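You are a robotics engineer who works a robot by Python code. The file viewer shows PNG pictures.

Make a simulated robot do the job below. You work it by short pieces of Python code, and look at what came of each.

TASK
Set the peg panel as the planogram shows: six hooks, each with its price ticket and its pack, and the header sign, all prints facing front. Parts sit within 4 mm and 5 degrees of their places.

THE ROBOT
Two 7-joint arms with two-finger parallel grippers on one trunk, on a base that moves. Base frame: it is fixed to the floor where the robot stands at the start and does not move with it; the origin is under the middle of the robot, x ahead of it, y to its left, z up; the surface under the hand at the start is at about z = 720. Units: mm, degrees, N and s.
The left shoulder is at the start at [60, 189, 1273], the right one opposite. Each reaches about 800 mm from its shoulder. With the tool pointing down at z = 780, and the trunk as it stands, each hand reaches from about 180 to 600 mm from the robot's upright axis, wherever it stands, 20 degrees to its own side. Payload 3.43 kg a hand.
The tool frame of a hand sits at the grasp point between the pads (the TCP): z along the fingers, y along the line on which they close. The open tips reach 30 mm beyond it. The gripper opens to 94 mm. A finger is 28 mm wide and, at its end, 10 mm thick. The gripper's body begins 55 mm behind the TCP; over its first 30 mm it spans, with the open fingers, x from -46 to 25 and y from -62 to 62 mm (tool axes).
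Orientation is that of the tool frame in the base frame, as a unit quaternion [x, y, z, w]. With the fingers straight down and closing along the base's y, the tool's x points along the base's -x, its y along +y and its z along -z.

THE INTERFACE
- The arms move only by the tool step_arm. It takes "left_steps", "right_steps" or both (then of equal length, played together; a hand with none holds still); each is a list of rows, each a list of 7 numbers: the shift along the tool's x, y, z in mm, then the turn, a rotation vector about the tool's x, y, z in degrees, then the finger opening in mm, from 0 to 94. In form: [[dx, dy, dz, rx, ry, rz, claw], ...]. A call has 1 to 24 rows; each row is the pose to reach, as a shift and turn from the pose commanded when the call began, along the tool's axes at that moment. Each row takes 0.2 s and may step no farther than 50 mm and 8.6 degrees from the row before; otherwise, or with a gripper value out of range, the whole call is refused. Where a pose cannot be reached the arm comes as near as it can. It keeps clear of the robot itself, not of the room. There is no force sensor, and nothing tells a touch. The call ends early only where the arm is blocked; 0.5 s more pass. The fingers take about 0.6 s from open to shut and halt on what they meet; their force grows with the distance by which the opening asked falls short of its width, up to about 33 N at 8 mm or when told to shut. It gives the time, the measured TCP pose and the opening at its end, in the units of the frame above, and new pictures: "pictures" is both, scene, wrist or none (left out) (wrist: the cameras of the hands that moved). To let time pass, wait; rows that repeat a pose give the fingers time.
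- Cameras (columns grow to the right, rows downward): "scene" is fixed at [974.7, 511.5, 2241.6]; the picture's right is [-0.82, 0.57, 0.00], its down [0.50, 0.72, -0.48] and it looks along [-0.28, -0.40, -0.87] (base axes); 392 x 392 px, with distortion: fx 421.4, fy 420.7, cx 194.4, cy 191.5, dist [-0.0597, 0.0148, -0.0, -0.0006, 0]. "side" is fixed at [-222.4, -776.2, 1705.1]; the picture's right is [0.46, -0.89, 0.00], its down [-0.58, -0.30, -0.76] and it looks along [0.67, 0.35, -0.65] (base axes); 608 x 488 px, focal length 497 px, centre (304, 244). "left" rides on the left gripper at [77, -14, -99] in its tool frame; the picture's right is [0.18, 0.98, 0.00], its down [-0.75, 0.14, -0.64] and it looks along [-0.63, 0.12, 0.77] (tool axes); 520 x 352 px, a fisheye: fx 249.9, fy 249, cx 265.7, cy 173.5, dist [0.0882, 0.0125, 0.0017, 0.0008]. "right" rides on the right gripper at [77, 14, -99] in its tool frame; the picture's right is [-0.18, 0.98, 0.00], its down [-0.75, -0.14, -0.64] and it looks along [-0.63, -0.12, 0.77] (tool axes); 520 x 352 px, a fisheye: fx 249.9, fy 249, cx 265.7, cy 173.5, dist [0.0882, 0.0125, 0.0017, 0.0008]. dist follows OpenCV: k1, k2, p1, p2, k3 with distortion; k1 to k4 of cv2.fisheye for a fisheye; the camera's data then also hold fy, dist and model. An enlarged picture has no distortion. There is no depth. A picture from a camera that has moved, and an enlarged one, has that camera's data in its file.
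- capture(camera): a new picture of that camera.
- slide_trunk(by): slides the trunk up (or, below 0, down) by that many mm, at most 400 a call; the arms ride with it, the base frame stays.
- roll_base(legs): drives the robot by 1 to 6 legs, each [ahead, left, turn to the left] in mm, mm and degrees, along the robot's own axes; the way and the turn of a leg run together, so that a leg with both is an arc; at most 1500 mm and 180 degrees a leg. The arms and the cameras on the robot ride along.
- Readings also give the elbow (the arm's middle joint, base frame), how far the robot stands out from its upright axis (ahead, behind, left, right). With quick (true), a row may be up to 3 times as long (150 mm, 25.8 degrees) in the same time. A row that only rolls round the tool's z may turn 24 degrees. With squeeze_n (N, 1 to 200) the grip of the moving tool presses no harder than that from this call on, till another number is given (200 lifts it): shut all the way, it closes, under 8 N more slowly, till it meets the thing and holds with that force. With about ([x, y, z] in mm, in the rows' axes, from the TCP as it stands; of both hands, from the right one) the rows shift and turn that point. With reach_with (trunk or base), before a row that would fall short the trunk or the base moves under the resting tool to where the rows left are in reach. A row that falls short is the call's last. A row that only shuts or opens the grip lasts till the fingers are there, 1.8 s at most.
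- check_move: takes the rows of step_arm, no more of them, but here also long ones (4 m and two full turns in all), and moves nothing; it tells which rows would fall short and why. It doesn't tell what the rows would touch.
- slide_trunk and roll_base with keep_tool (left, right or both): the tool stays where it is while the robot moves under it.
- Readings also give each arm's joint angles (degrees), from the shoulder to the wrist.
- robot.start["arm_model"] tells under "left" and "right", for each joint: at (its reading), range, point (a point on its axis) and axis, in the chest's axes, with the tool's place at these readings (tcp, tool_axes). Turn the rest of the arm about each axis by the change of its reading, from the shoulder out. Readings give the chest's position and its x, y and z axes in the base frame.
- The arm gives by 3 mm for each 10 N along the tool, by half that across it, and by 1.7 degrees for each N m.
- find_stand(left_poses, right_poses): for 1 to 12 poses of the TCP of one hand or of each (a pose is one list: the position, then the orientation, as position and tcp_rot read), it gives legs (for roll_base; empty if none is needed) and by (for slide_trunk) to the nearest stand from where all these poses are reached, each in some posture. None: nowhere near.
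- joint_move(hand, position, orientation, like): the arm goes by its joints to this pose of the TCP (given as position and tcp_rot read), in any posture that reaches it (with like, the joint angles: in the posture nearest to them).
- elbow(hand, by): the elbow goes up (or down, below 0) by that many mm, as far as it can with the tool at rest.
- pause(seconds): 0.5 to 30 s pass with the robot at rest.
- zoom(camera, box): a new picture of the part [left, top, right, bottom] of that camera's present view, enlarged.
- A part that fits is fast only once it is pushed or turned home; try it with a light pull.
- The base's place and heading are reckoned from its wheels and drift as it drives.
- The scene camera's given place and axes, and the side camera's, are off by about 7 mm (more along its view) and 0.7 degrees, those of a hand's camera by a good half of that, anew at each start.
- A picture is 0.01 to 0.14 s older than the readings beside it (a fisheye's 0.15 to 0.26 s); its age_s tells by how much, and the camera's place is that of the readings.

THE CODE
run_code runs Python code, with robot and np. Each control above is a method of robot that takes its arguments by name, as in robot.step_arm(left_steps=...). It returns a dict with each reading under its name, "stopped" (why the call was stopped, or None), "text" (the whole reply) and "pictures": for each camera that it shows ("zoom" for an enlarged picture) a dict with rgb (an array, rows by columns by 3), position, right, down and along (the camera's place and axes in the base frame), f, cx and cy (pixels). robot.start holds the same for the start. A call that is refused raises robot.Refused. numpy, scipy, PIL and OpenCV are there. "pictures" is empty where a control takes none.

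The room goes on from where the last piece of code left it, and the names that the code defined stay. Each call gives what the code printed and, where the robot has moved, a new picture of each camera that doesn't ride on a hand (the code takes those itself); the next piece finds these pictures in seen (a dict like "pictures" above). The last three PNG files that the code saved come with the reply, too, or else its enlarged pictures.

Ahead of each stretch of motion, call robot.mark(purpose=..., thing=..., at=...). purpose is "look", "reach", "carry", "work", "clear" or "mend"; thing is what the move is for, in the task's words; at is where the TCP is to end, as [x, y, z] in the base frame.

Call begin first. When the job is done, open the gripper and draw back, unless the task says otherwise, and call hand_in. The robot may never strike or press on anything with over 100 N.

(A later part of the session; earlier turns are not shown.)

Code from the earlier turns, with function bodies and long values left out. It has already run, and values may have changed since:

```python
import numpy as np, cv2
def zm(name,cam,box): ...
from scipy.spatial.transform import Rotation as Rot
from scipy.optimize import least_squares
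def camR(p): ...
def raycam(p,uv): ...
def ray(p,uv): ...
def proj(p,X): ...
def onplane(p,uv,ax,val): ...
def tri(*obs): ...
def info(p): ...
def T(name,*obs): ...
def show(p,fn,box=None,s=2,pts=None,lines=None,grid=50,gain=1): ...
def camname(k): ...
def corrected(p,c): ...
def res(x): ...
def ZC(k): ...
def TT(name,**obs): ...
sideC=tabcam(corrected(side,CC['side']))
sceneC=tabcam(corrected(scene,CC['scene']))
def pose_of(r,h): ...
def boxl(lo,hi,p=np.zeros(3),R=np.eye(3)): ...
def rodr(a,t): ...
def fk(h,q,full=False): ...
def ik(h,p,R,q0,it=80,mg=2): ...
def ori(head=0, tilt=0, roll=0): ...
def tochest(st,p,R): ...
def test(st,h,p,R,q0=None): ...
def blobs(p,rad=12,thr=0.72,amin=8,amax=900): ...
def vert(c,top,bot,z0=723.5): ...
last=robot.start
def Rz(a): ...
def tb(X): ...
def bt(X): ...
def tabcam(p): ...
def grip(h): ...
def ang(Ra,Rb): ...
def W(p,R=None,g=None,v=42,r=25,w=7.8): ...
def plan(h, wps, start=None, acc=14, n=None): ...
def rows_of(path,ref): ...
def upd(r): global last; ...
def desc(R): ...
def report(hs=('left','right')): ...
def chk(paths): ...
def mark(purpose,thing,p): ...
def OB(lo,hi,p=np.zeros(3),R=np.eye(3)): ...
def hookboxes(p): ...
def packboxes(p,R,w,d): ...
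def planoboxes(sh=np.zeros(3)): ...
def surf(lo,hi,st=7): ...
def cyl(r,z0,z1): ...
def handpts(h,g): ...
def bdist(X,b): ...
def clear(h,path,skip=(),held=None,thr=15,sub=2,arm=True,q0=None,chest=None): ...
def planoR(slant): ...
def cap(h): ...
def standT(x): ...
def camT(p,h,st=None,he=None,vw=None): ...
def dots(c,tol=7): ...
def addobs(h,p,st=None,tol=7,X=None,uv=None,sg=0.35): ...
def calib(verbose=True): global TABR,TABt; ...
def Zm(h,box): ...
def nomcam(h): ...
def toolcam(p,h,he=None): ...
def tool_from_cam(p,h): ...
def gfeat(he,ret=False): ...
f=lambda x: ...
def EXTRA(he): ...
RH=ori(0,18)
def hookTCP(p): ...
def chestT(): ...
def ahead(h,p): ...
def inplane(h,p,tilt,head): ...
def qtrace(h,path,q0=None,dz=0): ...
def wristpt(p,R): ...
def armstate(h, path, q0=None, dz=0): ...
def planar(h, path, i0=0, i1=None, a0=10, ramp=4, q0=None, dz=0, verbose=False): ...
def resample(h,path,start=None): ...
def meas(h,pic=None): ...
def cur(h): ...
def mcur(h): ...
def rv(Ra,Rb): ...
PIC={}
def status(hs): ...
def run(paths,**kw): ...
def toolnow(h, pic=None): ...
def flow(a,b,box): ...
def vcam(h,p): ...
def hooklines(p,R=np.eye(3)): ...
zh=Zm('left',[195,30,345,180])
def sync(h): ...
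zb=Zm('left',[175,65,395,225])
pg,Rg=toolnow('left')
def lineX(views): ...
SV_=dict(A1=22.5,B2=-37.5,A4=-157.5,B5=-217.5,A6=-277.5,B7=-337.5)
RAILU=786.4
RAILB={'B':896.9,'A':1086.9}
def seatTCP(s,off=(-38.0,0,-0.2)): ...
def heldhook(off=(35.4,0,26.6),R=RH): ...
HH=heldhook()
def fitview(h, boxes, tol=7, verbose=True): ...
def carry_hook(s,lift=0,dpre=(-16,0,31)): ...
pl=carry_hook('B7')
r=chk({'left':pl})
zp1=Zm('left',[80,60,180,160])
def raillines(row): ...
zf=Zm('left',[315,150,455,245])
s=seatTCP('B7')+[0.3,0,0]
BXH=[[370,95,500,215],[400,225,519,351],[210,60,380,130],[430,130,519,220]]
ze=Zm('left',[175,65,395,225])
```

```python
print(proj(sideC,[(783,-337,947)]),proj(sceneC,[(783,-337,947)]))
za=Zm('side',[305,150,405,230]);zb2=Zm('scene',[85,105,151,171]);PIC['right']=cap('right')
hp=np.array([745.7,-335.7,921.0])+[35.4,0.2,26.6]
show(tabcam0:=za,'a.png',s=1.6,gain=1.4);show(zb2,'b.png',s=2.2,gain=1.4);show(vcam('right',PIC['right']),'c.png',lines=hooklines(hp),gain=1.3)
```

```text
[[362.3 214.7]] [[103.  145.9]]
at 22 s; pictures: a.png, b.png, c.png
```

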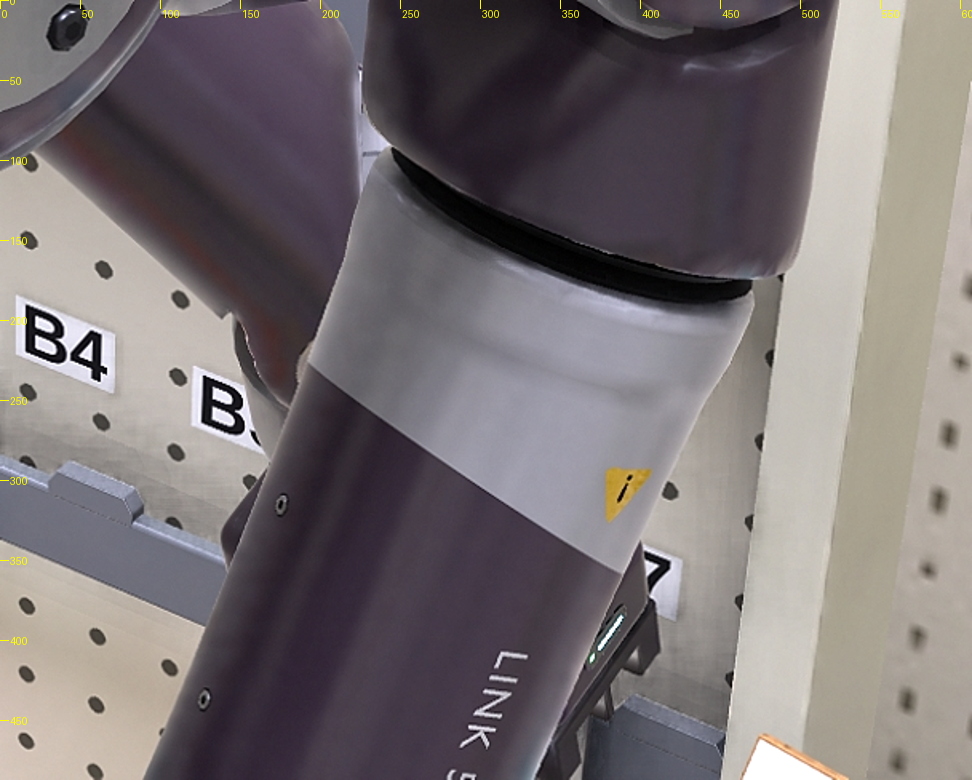

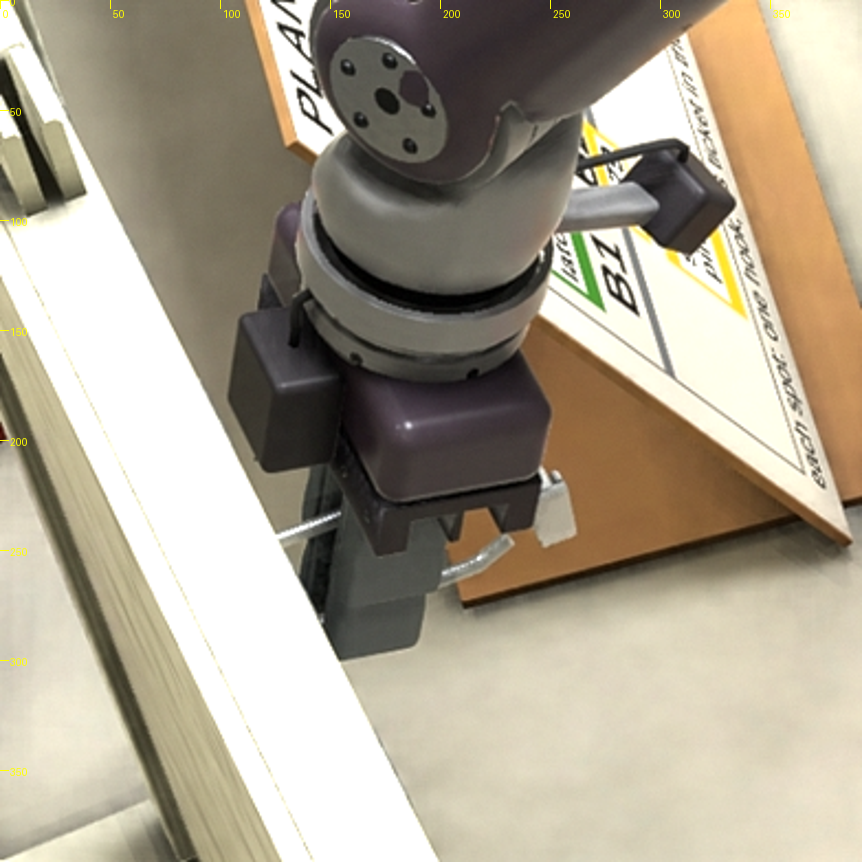

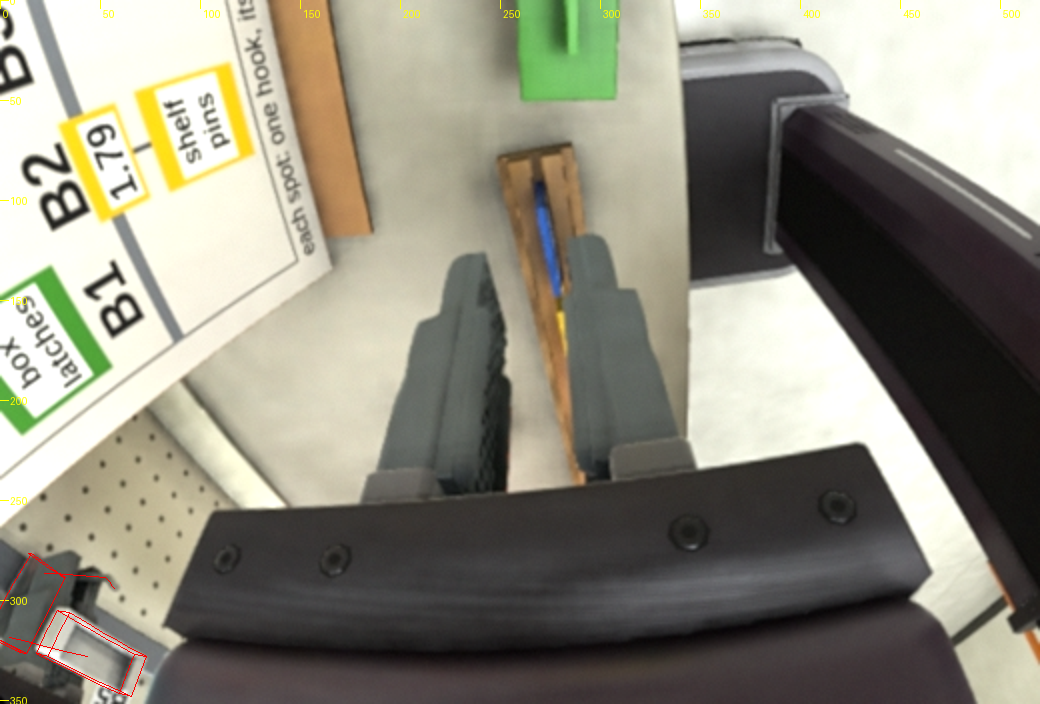

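```python
fitview('right',[[0,190,130,310]])
za=Zm('right',[0,265,86,351]);show(vcam('right',za),'a.png',gain=1.5);show(vcam('right',za),'b.png',gain=1.5,lines=hooklines(hp)+raillines('B'))
print(last['text'])
```

```text
right dots [33] inl 31 med 0.06 view [-0.03, -0.25, 0.64, -0.2, -0.11, 0.01] sd [0.47, 0.37, 0.39] 
   tool [ 447.4 -450.4  889.9] - cmd [-2.6 -0.4 -0.1] [-0.1, -0.31, -0.5]
t: 21.7
left_position: [691.5, -431.3, 918.3]
left_tcp_rot: [0.069, 0.985, -0.009, 0.16]
left_grip_width: 8.4
left_joint angles: [-37.8, 88.6, -16.1, 65.3, -23.5, 29.7, 57.1]
left_elbow: [482.6, -274.2, 1289.7]
right_position: [380.6, -505.4, 887.4]
right_tcp_rot: [-0.654, 0.757, -0.002, 0.0]
right_grip_width: 21.0
right_joint angles: [17.9, 43.5, 45.5, 114.8, 0.2, -24.1, -107.8]
right_elbow: [446.6, -536.1, 1355.7]
left joints allow a turn about the tool's z of: [220.0, -110.0]
trunk travel left (down, up): [-845.0, 145.0]
robot x, y, heading: [176.6, -223.8, -8.3]
stands out: [567.0, 262.0, 279.0, 354.0]
chest position: [173.5, -223.4, 1270.9]
chest axes: [[0.99, -0.1412, 0.0003], [0.1412, 0.99, 0.0015], [-0.0005, -0.0014, 1.0]]
at 22 s; pictures: a.png, b.png
```

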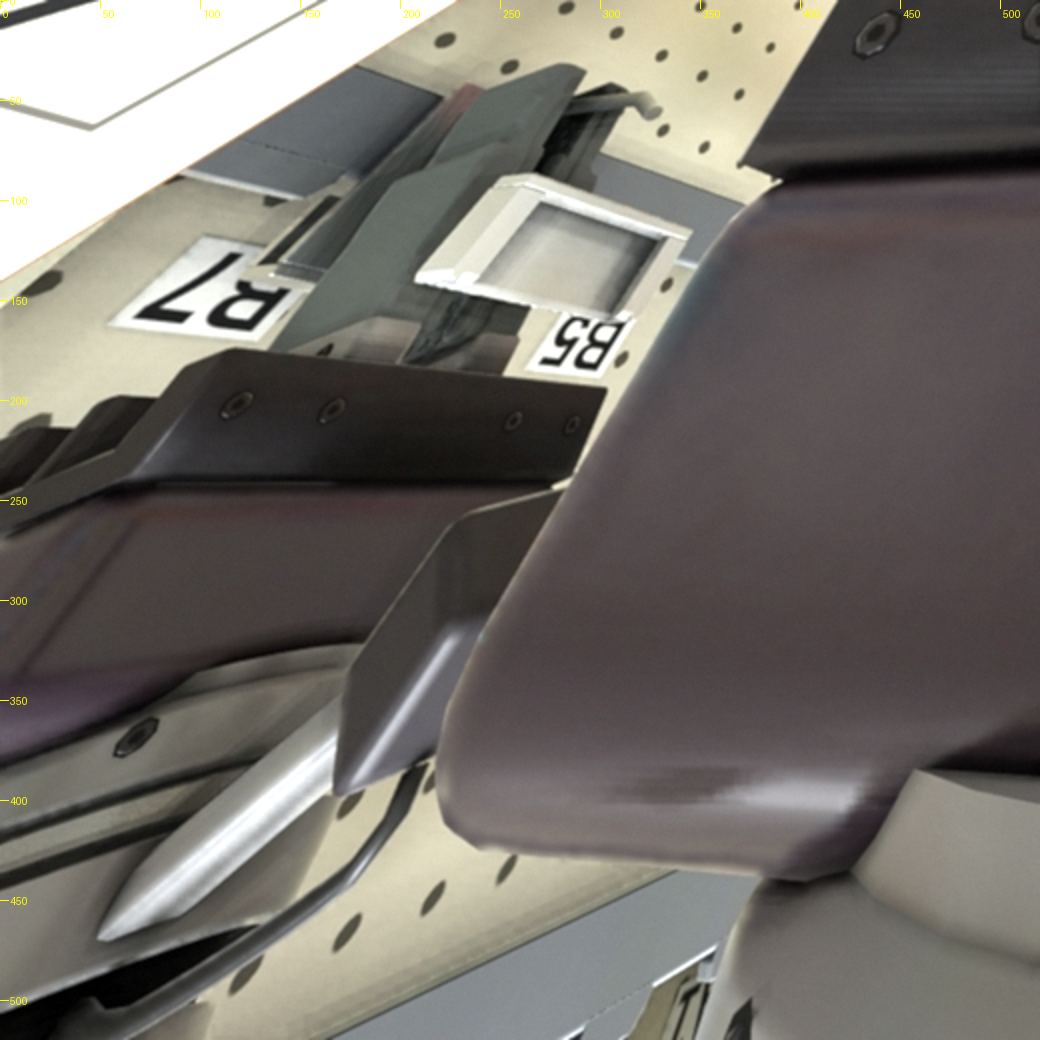

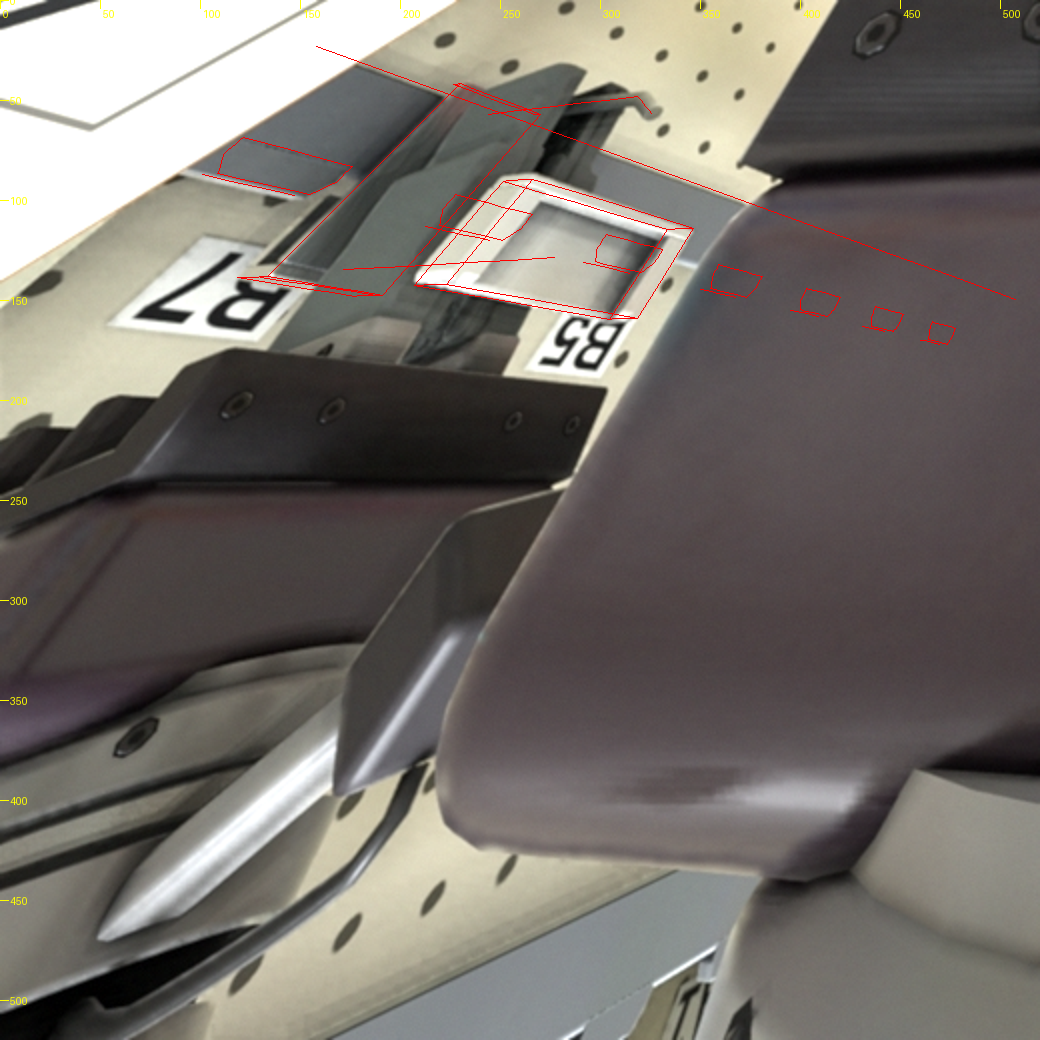

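```python
c=vcam('right',za)
show(c,'a.png',box=(90,25,280,160),s=6,gain=1.8,grid=20)
c2=vcam('right',Zm('right',[0,262,40,332]));show(c2,'b.png',gain=1.8,s=2)
```

```text
at 22 s; pictures: a.png, b.png
```

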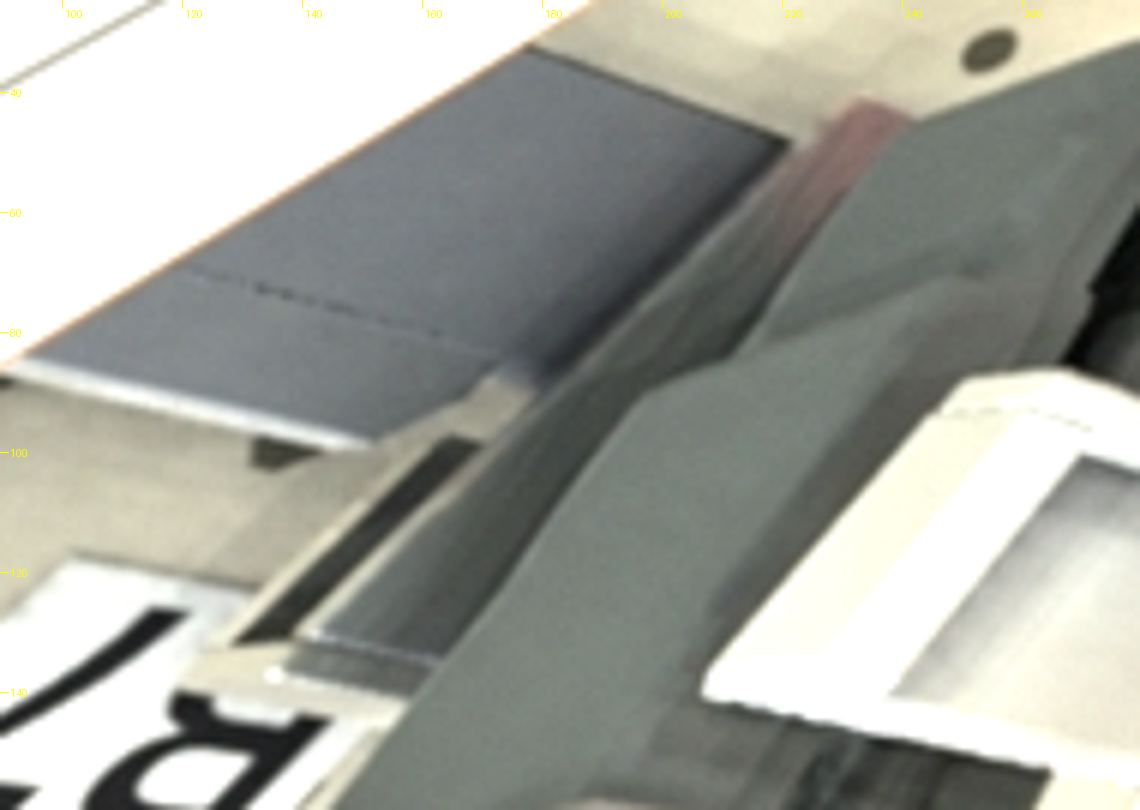

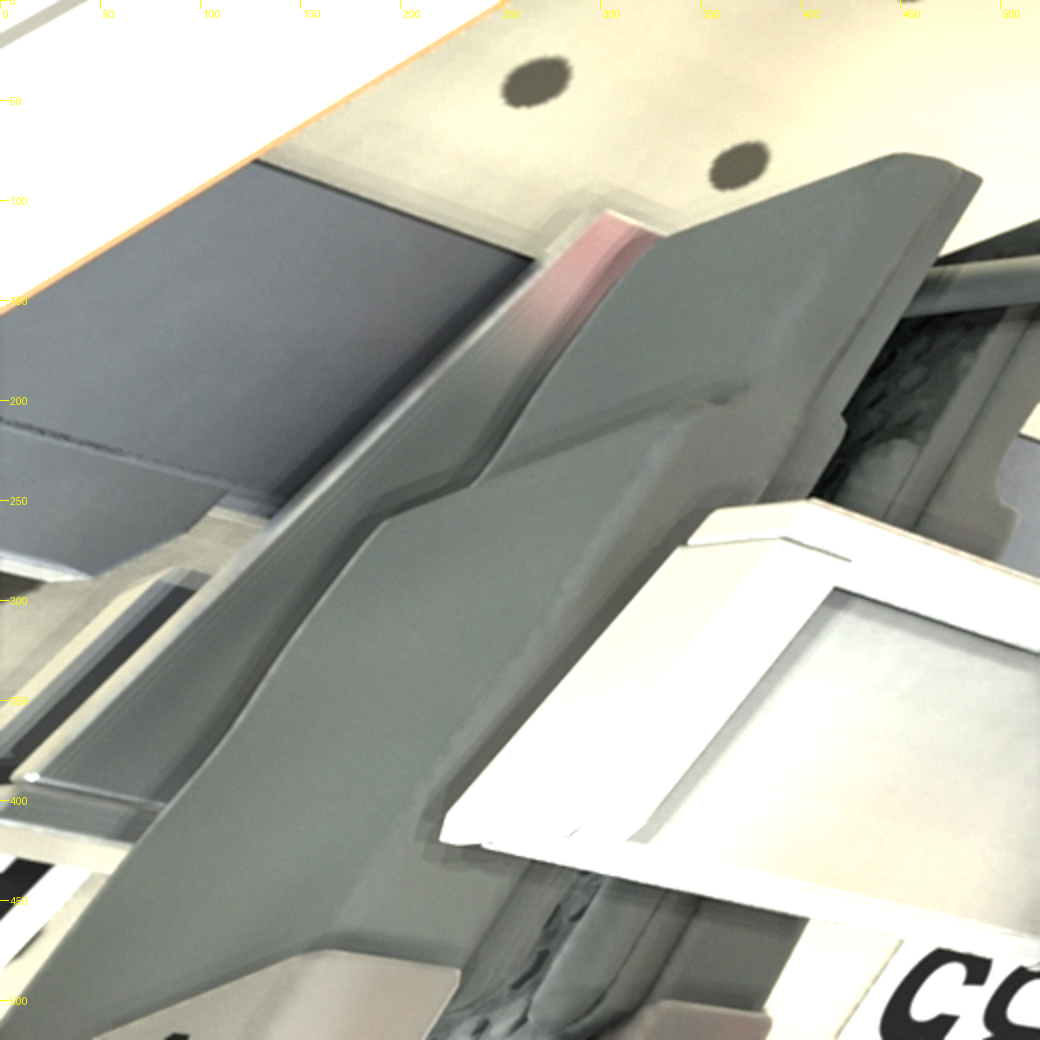

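```python
p,R=cur('left')
run({'left':[(p+[2.2,-1.5,0],R,0.)]})
fitview('left',BXH)
ze=Zm('left',[175,65,395,225]);print(flow(zb,ze,(30,200,130,260)),flow(zb,ze,(400,200,480,320)))
c2=vcam('right',Zm('right',[0,262,40,332]));show(c2,'b.png',gain=1.8,s=1.5)
```

```text
left cmd [ 750.9 -338.7  918.7] | read [-3.3  0.7 -0.6] [0.43, 0.07, 0.14] | cam [-2.7  1.5 -0.3] [0.49, -0.07, 0.04] | grip 8.4 q [-38, 89, -16, 64, -23, 30, 56]
t 22.3 chest [ 207.5 -200.5 1275. ]
left dots [55, 29, 9, 44] inl 135 med 0.21 view [-1.16, 0.56, 0.61, -0.16, 0.08, 0.11] sd [0.05, 0.05, 0.07] 
   tool [ 746.9 -336.6  918.9] - cmd [-4.   2.1  0.2] [0.33, 0.01, 0.15]
(-3, 5, 0.95) (0, 15, 0.74)
at 22 s; pictures: scene, side, b.png
```

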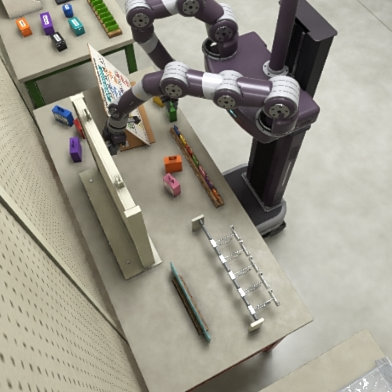

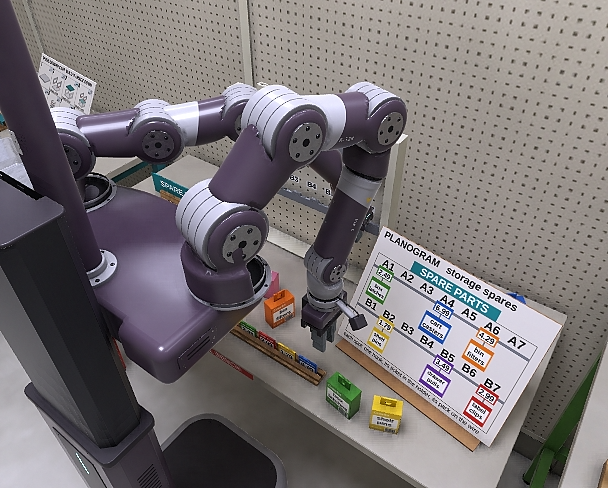

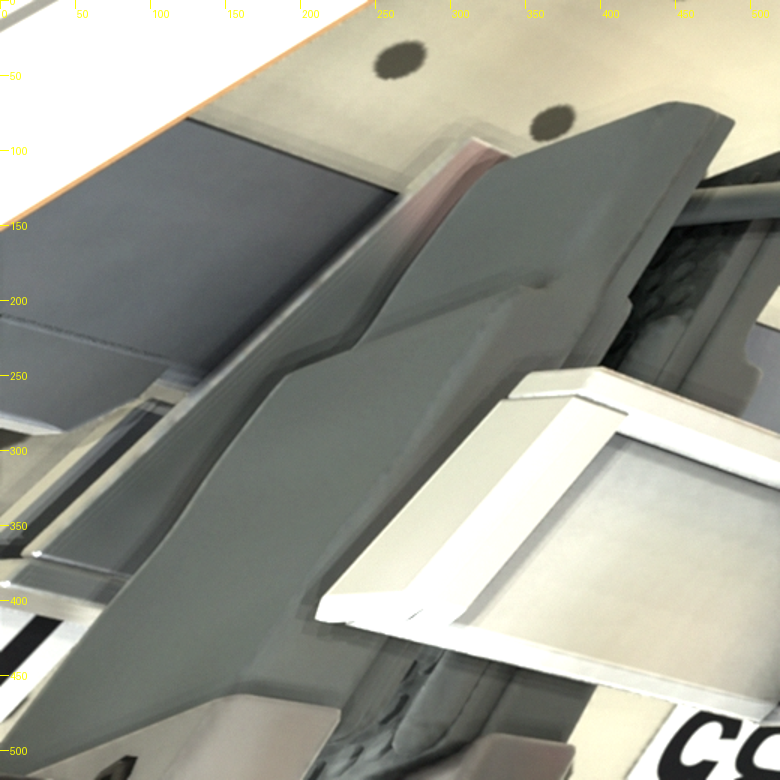

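```python
A,B=vcam('left',zh),vcam('left',zb)
show(ze,'a.png',box=(20,100,270,320),s=4.5,grid=20,gain=1.6);show(ze,'b.png',box=(370,170,510,380),s=4.5,grid=20,gain=1.6);show(zb,'c.png',box=(370,170,510,380),s=4.5,grid=20,gain=1.4)
```

```text
at 22 s; pictures: a.png, b.png, c.png
```

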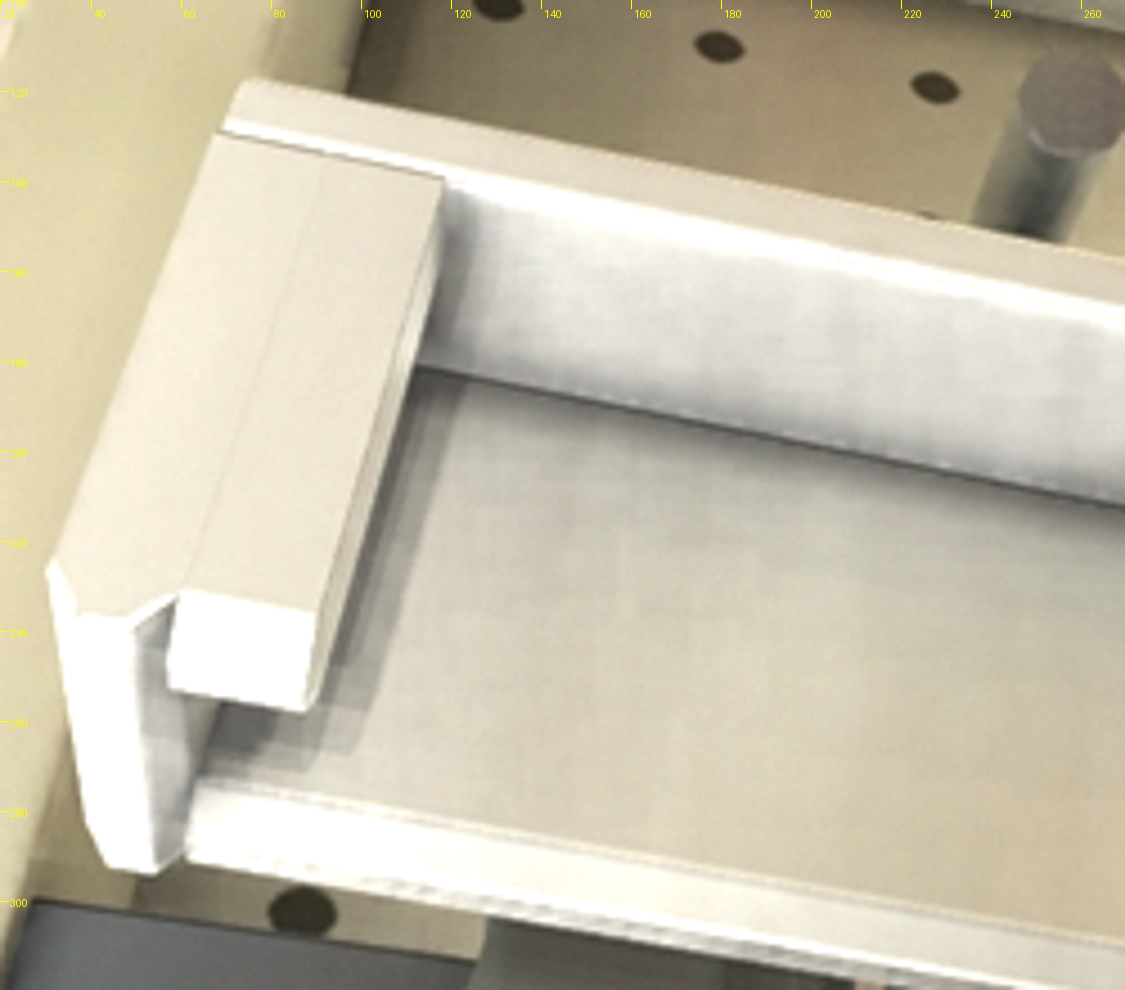

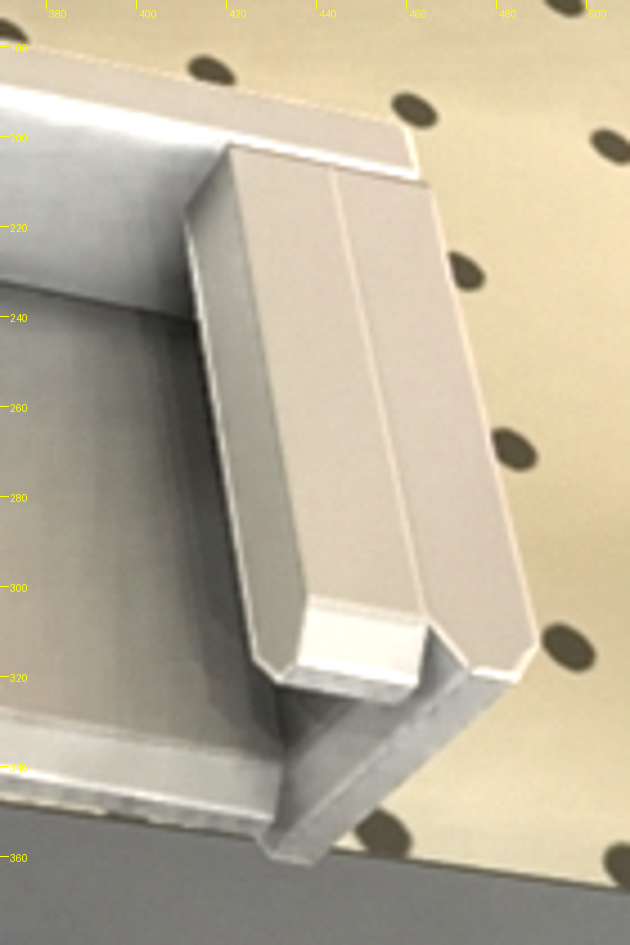

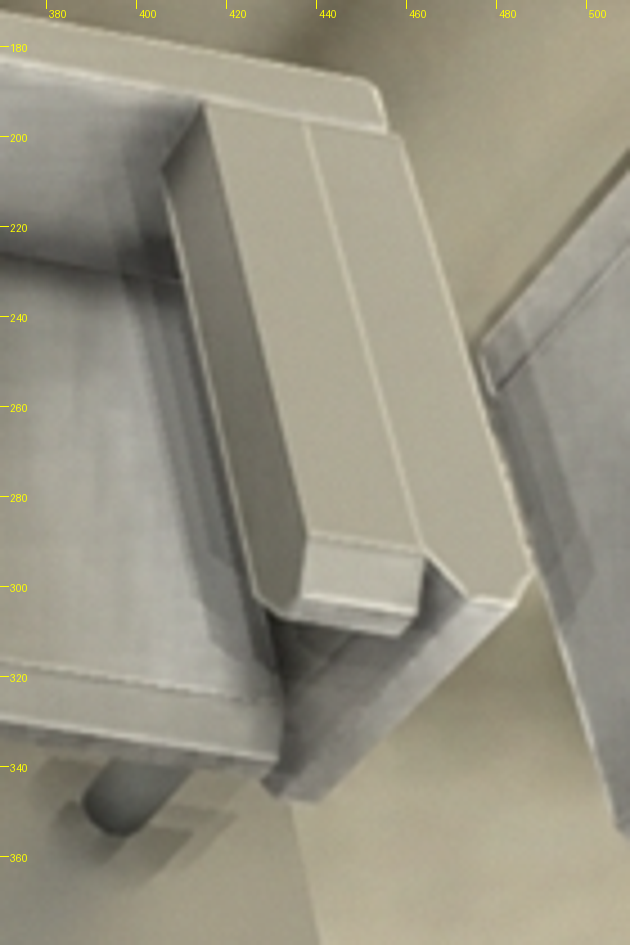

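```python
HK0=np.array([562.4,81.5,810.])
ref=[((116.5,138.5),(0,471.3)),((414.7,192.7),(0,471.3)),((67,128.5),(0,471.3)),((458.7,200),(0,471.3)),((33.7,221.5),(0,471.3)),((488,296.5),(0,471.3)),((62.3,227.5),(0,471.3)),((464,292),(0,471.3)),((57,291),(2,815.4)),((440.5,347.5),(2,815.4)),((251,123.5),(1,81.5))]
HP=np.array([onplane(B,uv,*pl_) for uv,pl_ in ref]);HP[-1]=onplane(B,ref[-1][0],0,486.7);HPL=HP-HK0;print(HPL)
now=[(118.3,139),(421,201.7),(68,129),(465,210.5),(30.5,225.5),(489,313),(59.7,231),(464.3,306),(54,294),(439,361.5),(258.5,122.5)]
def fitpose(c,X,uv,p0,R0=np.eye(3),sg=(5,5,5,5,5,5)):
    def f(x): return np.r_[((proj(c,X@(Rot.from_rotvec(np.radians(x[3:])).as_matrix()@R0).T+p0+x[:3])-uv)/0.5).ravel(),x/sg]
    s=least_squares(f,np.zeros(6));sd=np.sqrt(np.diag(np.linalg.inv(s.jac.T@s.jac)))
    print('pose',p0+s.x[:3],'rot',np.round(s.x[3:],2).tolist(),'sd',np.round(sd,2).tolist(),'res',np.round(np.abs(s.fun[:-6]).max()*.5,2));return p0+s.x[:3],Rot.from_rotvec(np.radians(s.x[3:])).as_matrix()@R0
hp,hR=fitpose(vcam('left',ze),HPL,np.array(now),toolnow('left')[0]+[35.4,0.2,26.6])
for n,x in dict(platebackbottom=(2.7,0,-53),plateback26=(2.7,0,-26.4),lipL=(10.5,15,-22),lipR=(10.5,-15,-22),lowwire=(-25,0,-48),upwire=(-43,0,-4)).items(): print(n,hp+hR@x)
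pt,Rt=toolnow('left');print('tool',pt,[ (Rt.T@(hp+hR@np.array(x)-pt)) for x in ((-25,0,-48),(-43,0,-4))],[ (Rg.T@(HK0+np.array(x)-pg)) for x in ((-25,0,-48),(-43,0,-4))])
show(c2,'b.png',gain=1.8,s=2,lines=hooklines(hp,hR)+boxl((9.3,-15,-22),(12,15,0),hp,hR)+raillines('B'))
```

```text
[[-91.1 -21.9 -14. ]
 [-91.1  21.7 -13.9]
 [-91.1 -28.7 -14.2]
 [-91.1  28.7 -14. ]
 [-91.1 -29.1   3.2]
 [-91.1  29.3   3.6]
 [-91.1 -25.7   3.4]
 [-91.1  25.9   3.5]
 [-80.5 -26.7   5.4]
 [-80.5  28.3   5.4]
 [-75.7   0.1 -44.1]]
pose [ 782.3 -336.8  944. ] rot [2.3, 2.02, 0.23] sd [0.05, 0.17, 0.17, 0.1, 0.11, 0.12] res 1.26
platebackbottom [ 783.1 -334.6  891. ]
plateback26 [ 784.  -335.7  917.5]
lipL [ 791.9 -320.8  922.3]
lipR [ 792.  -350.8  921. ]
lowwire [ 755.6 -335.   896.9]
upwire [ 739.2 -336.8  941.5]
tool [ 746.9 -336.6  918.9] [array([-1.5,  1.5, 23.5]), array([  0.4,  -0.1, -23.9])] [array([-3.1,  0.4, 23.6]), array([  0.3,   0.1, -23.9])]
at 22 s; pictures: b.png
```

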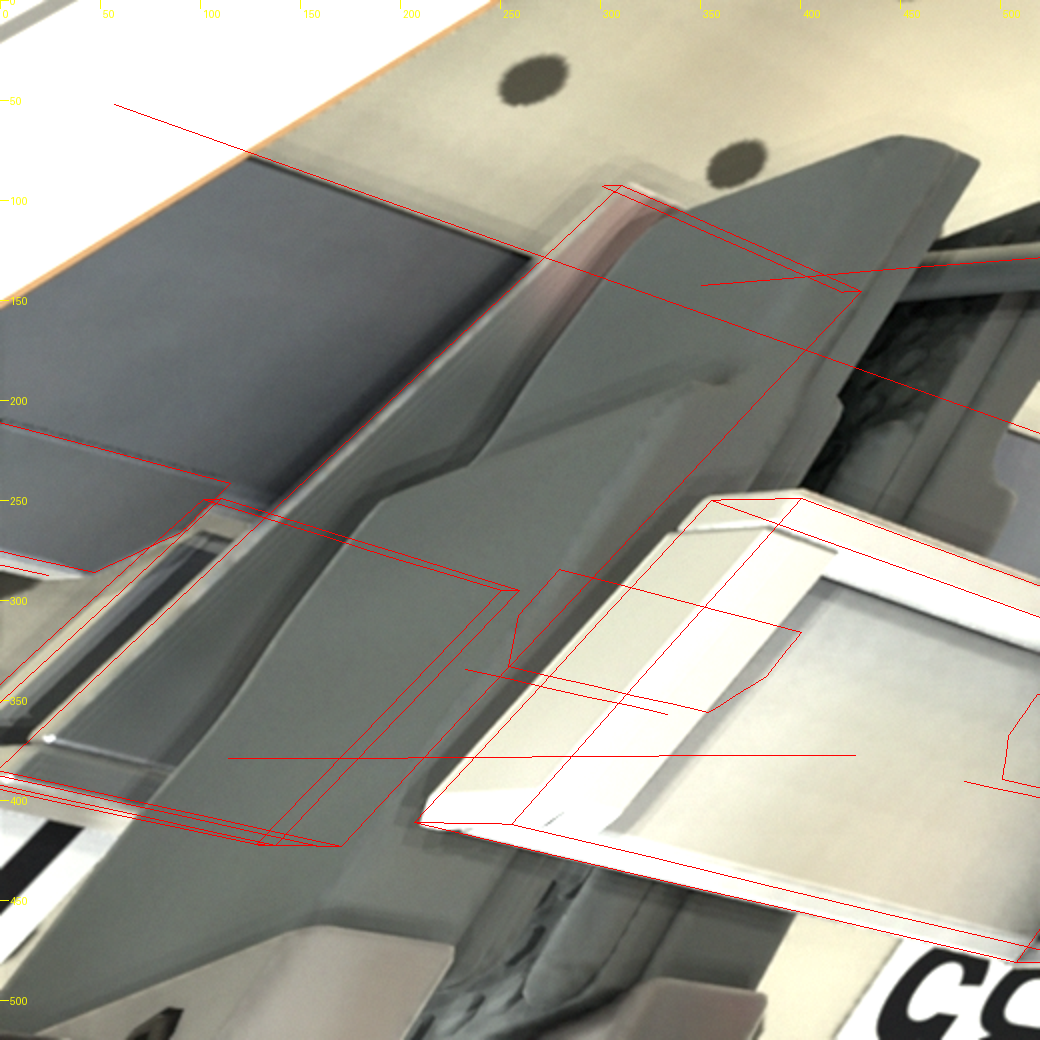

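```python
p,R=cur('left')
run({'left':[(p+[0,0,-2.5],R,0.),(p+[-.8,0,-5],R,0.)]})
fitview('left',BXH)
ze=Zm('left',[175,65,395,225]);print(flow(zb,ze,(30,200,130,260)),flow(zb,ze,(400,200,480,320)))
c2=vcam('right',Zm('right',[0,262,40,332]));show(c2,'b.png',gain=1.8,s=1.5)
```

```text
left cmd [ 750.1 -338.7  913.7] | read [-2.4 -0.6  1.5] [0.35, -0.28, 0.01] | cam [0.3 0.6 2.5] [0.26, -0.14, 0.01] | grip 8.4 q [-38, 90, -16, 64, -23, 30, 57]
t 23.0 chest [ 207.4 -201.  1275. ]
left dots [20, 19, 9, 5] inl 53 med 0.14 view [-3.34, 0.36, -0.29, 0.08, 0.04, 0.08] sd [0.1, 0.09, 0.12] 
   tool [ 747.  -337.5  915.9] - cmd [-3.1  1.2  2.2] [0.34, -0.1, 0.1]
(-3, 5, 0.95) (0, 16, 0.74)
at 23 s; pictures: scene, side, b.png
```

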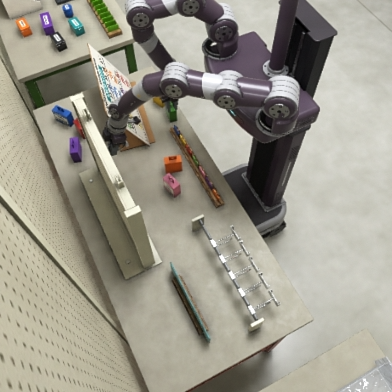

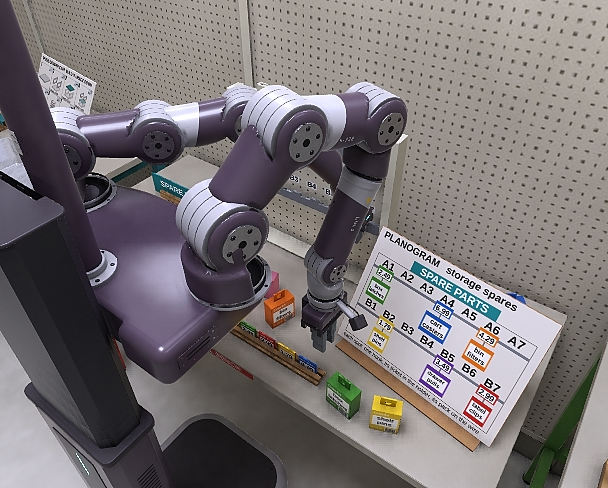

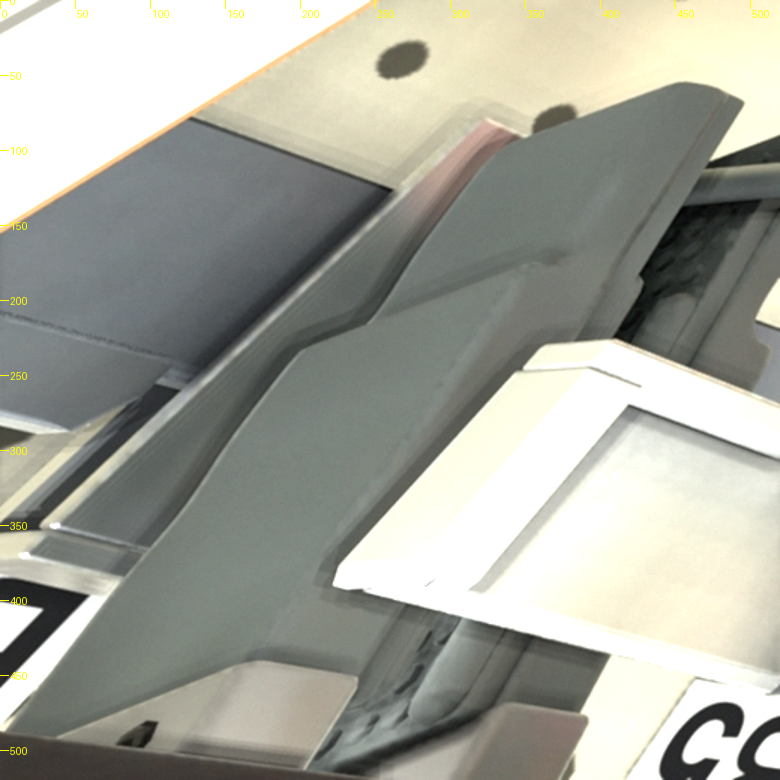

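```python
p,R=cur('left')
run({'left':[(p+[0,0,-2.5],R,0.),(p+[0,0,-5],R,0.)]})
fitview('left',BXH)
ze=Zm('left',[175,65,395,225]);print(flow(zb,ze,(30,200,130,260)),flow(zb,ze,(400,200,480,320)))
c2=vcam('right',Zm('right',[0,262,40,332]));show(c2,'b.png',gain=1.8,s=1.5)
```

```text
left cmd [ 750.1 -338.7  908.7] | read [-3.6  1.7  0.7] [0.49, -0.27, -0.08] | cam [-1.8  0.2  2. ] [0.36, -0.22, -0.02] | grip 8.4 q [-38, 90, -16, 63, -23, 30, 57]
t 23.7 chest [ 205.4 -202.6 1275. ]
left dots [55, 30, 9, 42] inl 135 med 0.18 view [-1.29, 1.26, 0.4, -0.03, 0.04, 0.06] sd [0.05, 0.04, 0.07] 
   tool [ 747.  -337.2  911. ] - cmd [-3.1  1.5  2.3] [0.32, -0.18, 0.05]
(-3, 6, 0.94) (0, 16, 0.75)
at 24 s; pictures: scene, side, b.png
```

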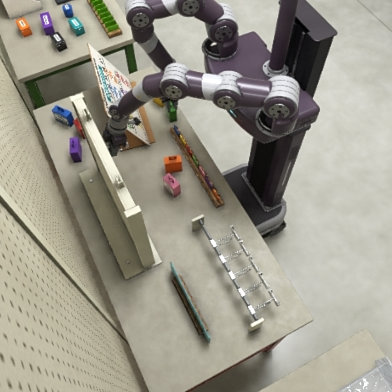

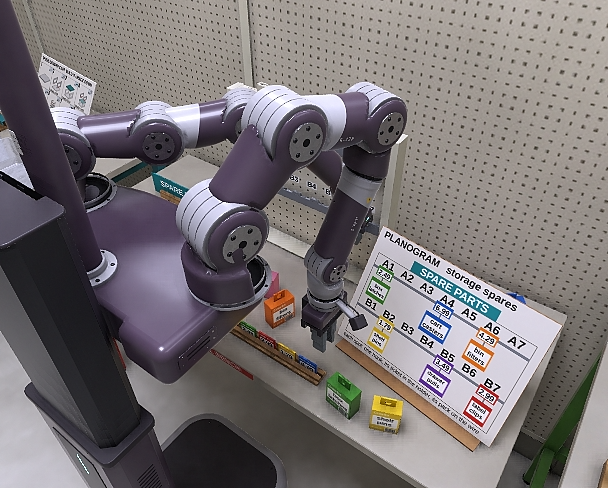

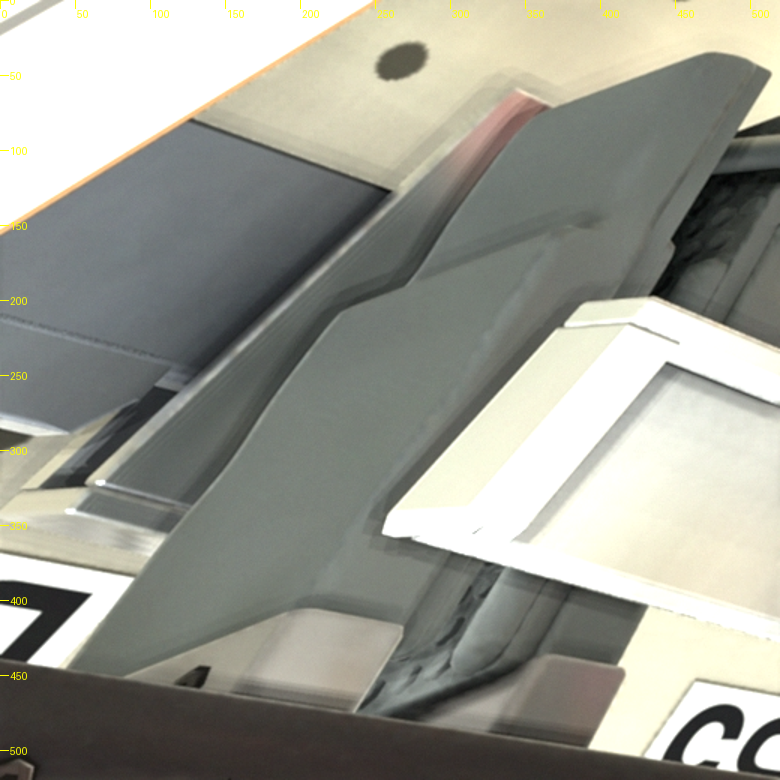

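```python
p,R=cur('left')
run({'left':plan('left',[W([747.6,-337.8,902],R,v=5,r=2),W([747.4,-337.6,894.2],R,v=4)],acc=5)})
fitview('left',BXH)
ze=Zm('left',[175,65,395,225]);print(flow(zb,ze,(30,200,130,260)),flow(zb,ze,(400,200,480,320)))
c2=vcam('right',Zm('right',[0,262,40,332]));show(c2,'b.png',gain=1.8,s=1.5)
show(vcam('left',ze),'a.png',lines=raillines('B'),gain=1.3,s=2)
```

```text
left cmd [ 747.4 -337.6  894.2] | read [ 0.2 -2.2  4.6] [-0.16, -1.01, -0.08] | cam [ 1.5 -1.   5.7] [-0.2, -1.11, -0.19] | grip 8.4 q [-38, 92, -15, 62, -24, 28, 58]
t 24.9 chest [ 206.4 -201.6 1274.7]
left dots [38, 24, 7, 21] inl 89 med 0.17 view [-1.57, 0.25, -0.14, 0.03, 0.16, 0.19] sd [0.07, 0.06, 0.1] 
   tool [ 747.1 -337.9  899.5] - cmd [-0.3 -0.3  5.3] [-0.17, -0.95, -0.0]
(-2, 7, 0.96) (0, 13, 0.74)
at 25 s; pictures: scene, side, b.png, a.png
```

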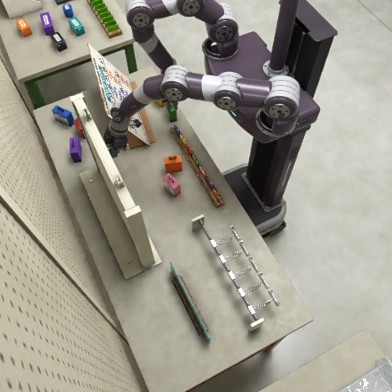

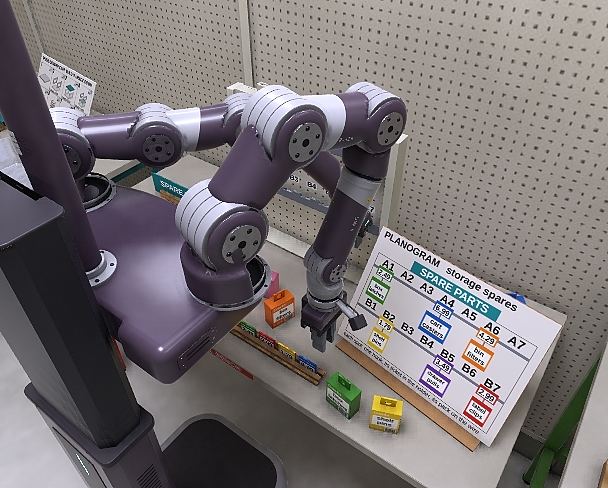

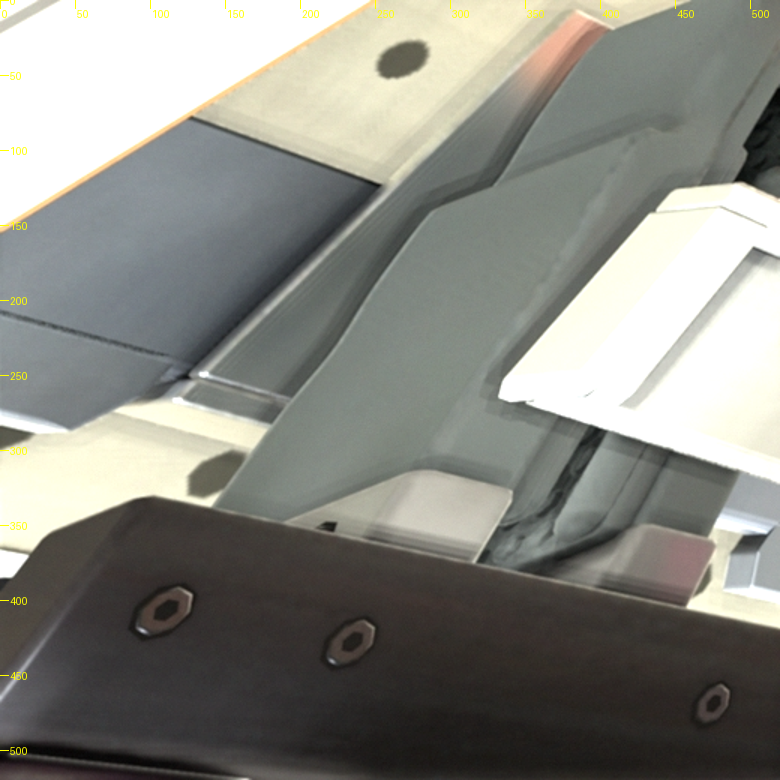

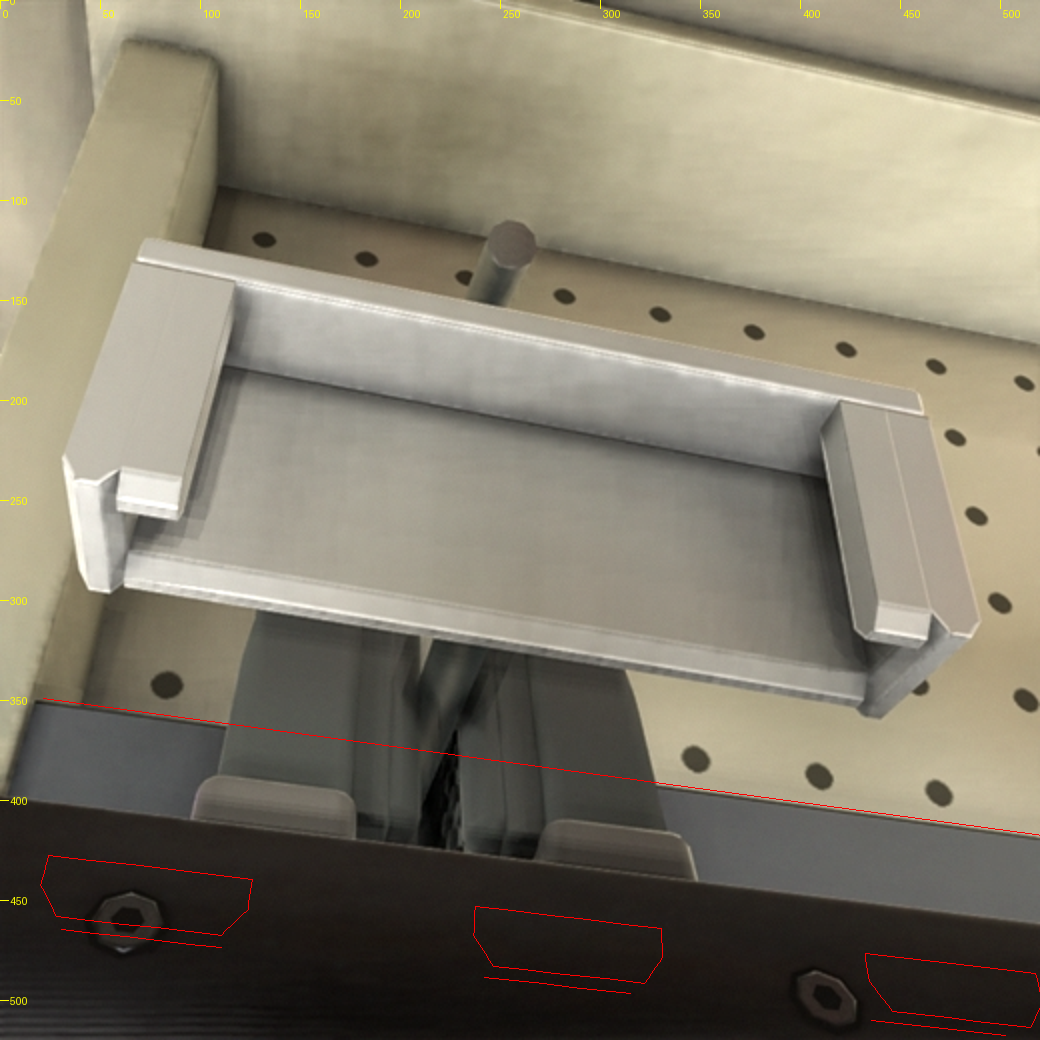

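```python
p,R=cur('left');p1_=p+[0,0,4.5];up=p1_-R[:,2]*85
mark('clear','hook at B7',up)
pl=[(p1_,R,30.)]*2+plan('left',[W(up,R,34,v=28)],start=(p1_,R,30.))
run({'left':pl})
fitview('left',[[180,130,330,210],[340,110,500,220],[210,40,380,130],[400,225,519,351]])
zi=Zm('left',[195,30,345,180]);ci=vcam('left',zi)
def seatorigin(s): return np.array([RAILU-2.7,SV_[s],RAILB[s[0]]+26.4])
def holderlines(p,R=np.eye(3)):
    L=[[(-91.1,-29.2,-14),(-91.1,-29.2,3.4),(-91.1,-28,5.4),(-91.1,-27,5.4),(-91.1,-25.8,3.4),(-91.1,-21.8,3.4),(-91.1,-21.8,-14),(-91.1,21.8,-14),(-91.1,21.8,3.4),(-91.1,25.8,3.4),(-91.1,27,5.4),(-91.1,28,5.4),(-91.1,29.2,3.4),(-91.1,29.2,-14)],[(-91.1,-27.5,5.4),(-80.3,-27.5,5.4)],[(-91.1,27.5,5.4),(-80.3,27.5,5.4)],[(0,-15,-53),(0,-15,0),(0,15,0),(0,15,-53)],[(0,-15,0),(12,-15,0),(12,15,0),(0,15,0)],[(0,0,-48),(-64,0,-50),(-75.7,0,-44.1)]]
    return [np.array(l,float)@R.T+p for l in L]
show(ci,'a.png',lines=holderlines(seatorigin('B7'))+raillines('B'),gain=1.3)
```

```text
left cmd [ 721.1 -337.6  979.5] | read [3.3 0.4 0. ] [-0.19, -0.32, -0.19] | cam [ 2.3  0.2 -0. ] [-0.04, -0.36, -0.38] | grip 33.2 q [-40, 75, -14, 80, -26, 27, 62]
t 26.7 chest [ 209.5 -202.3 1274.3]
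left dots [7, 80, 32, 43] inl 158 med 0.12 view [-0.85, 0.51, -0.08, -0.24, -0.11, 0.15] sd [0.05, 0.05, 0.07] 
   tool [ 722.7 -336.9  979.6] - cmd [1.6 0.7 0. ] [-0.28, -0.48, -0.23]
at 27 s; pictures: scene, side, a.png
```

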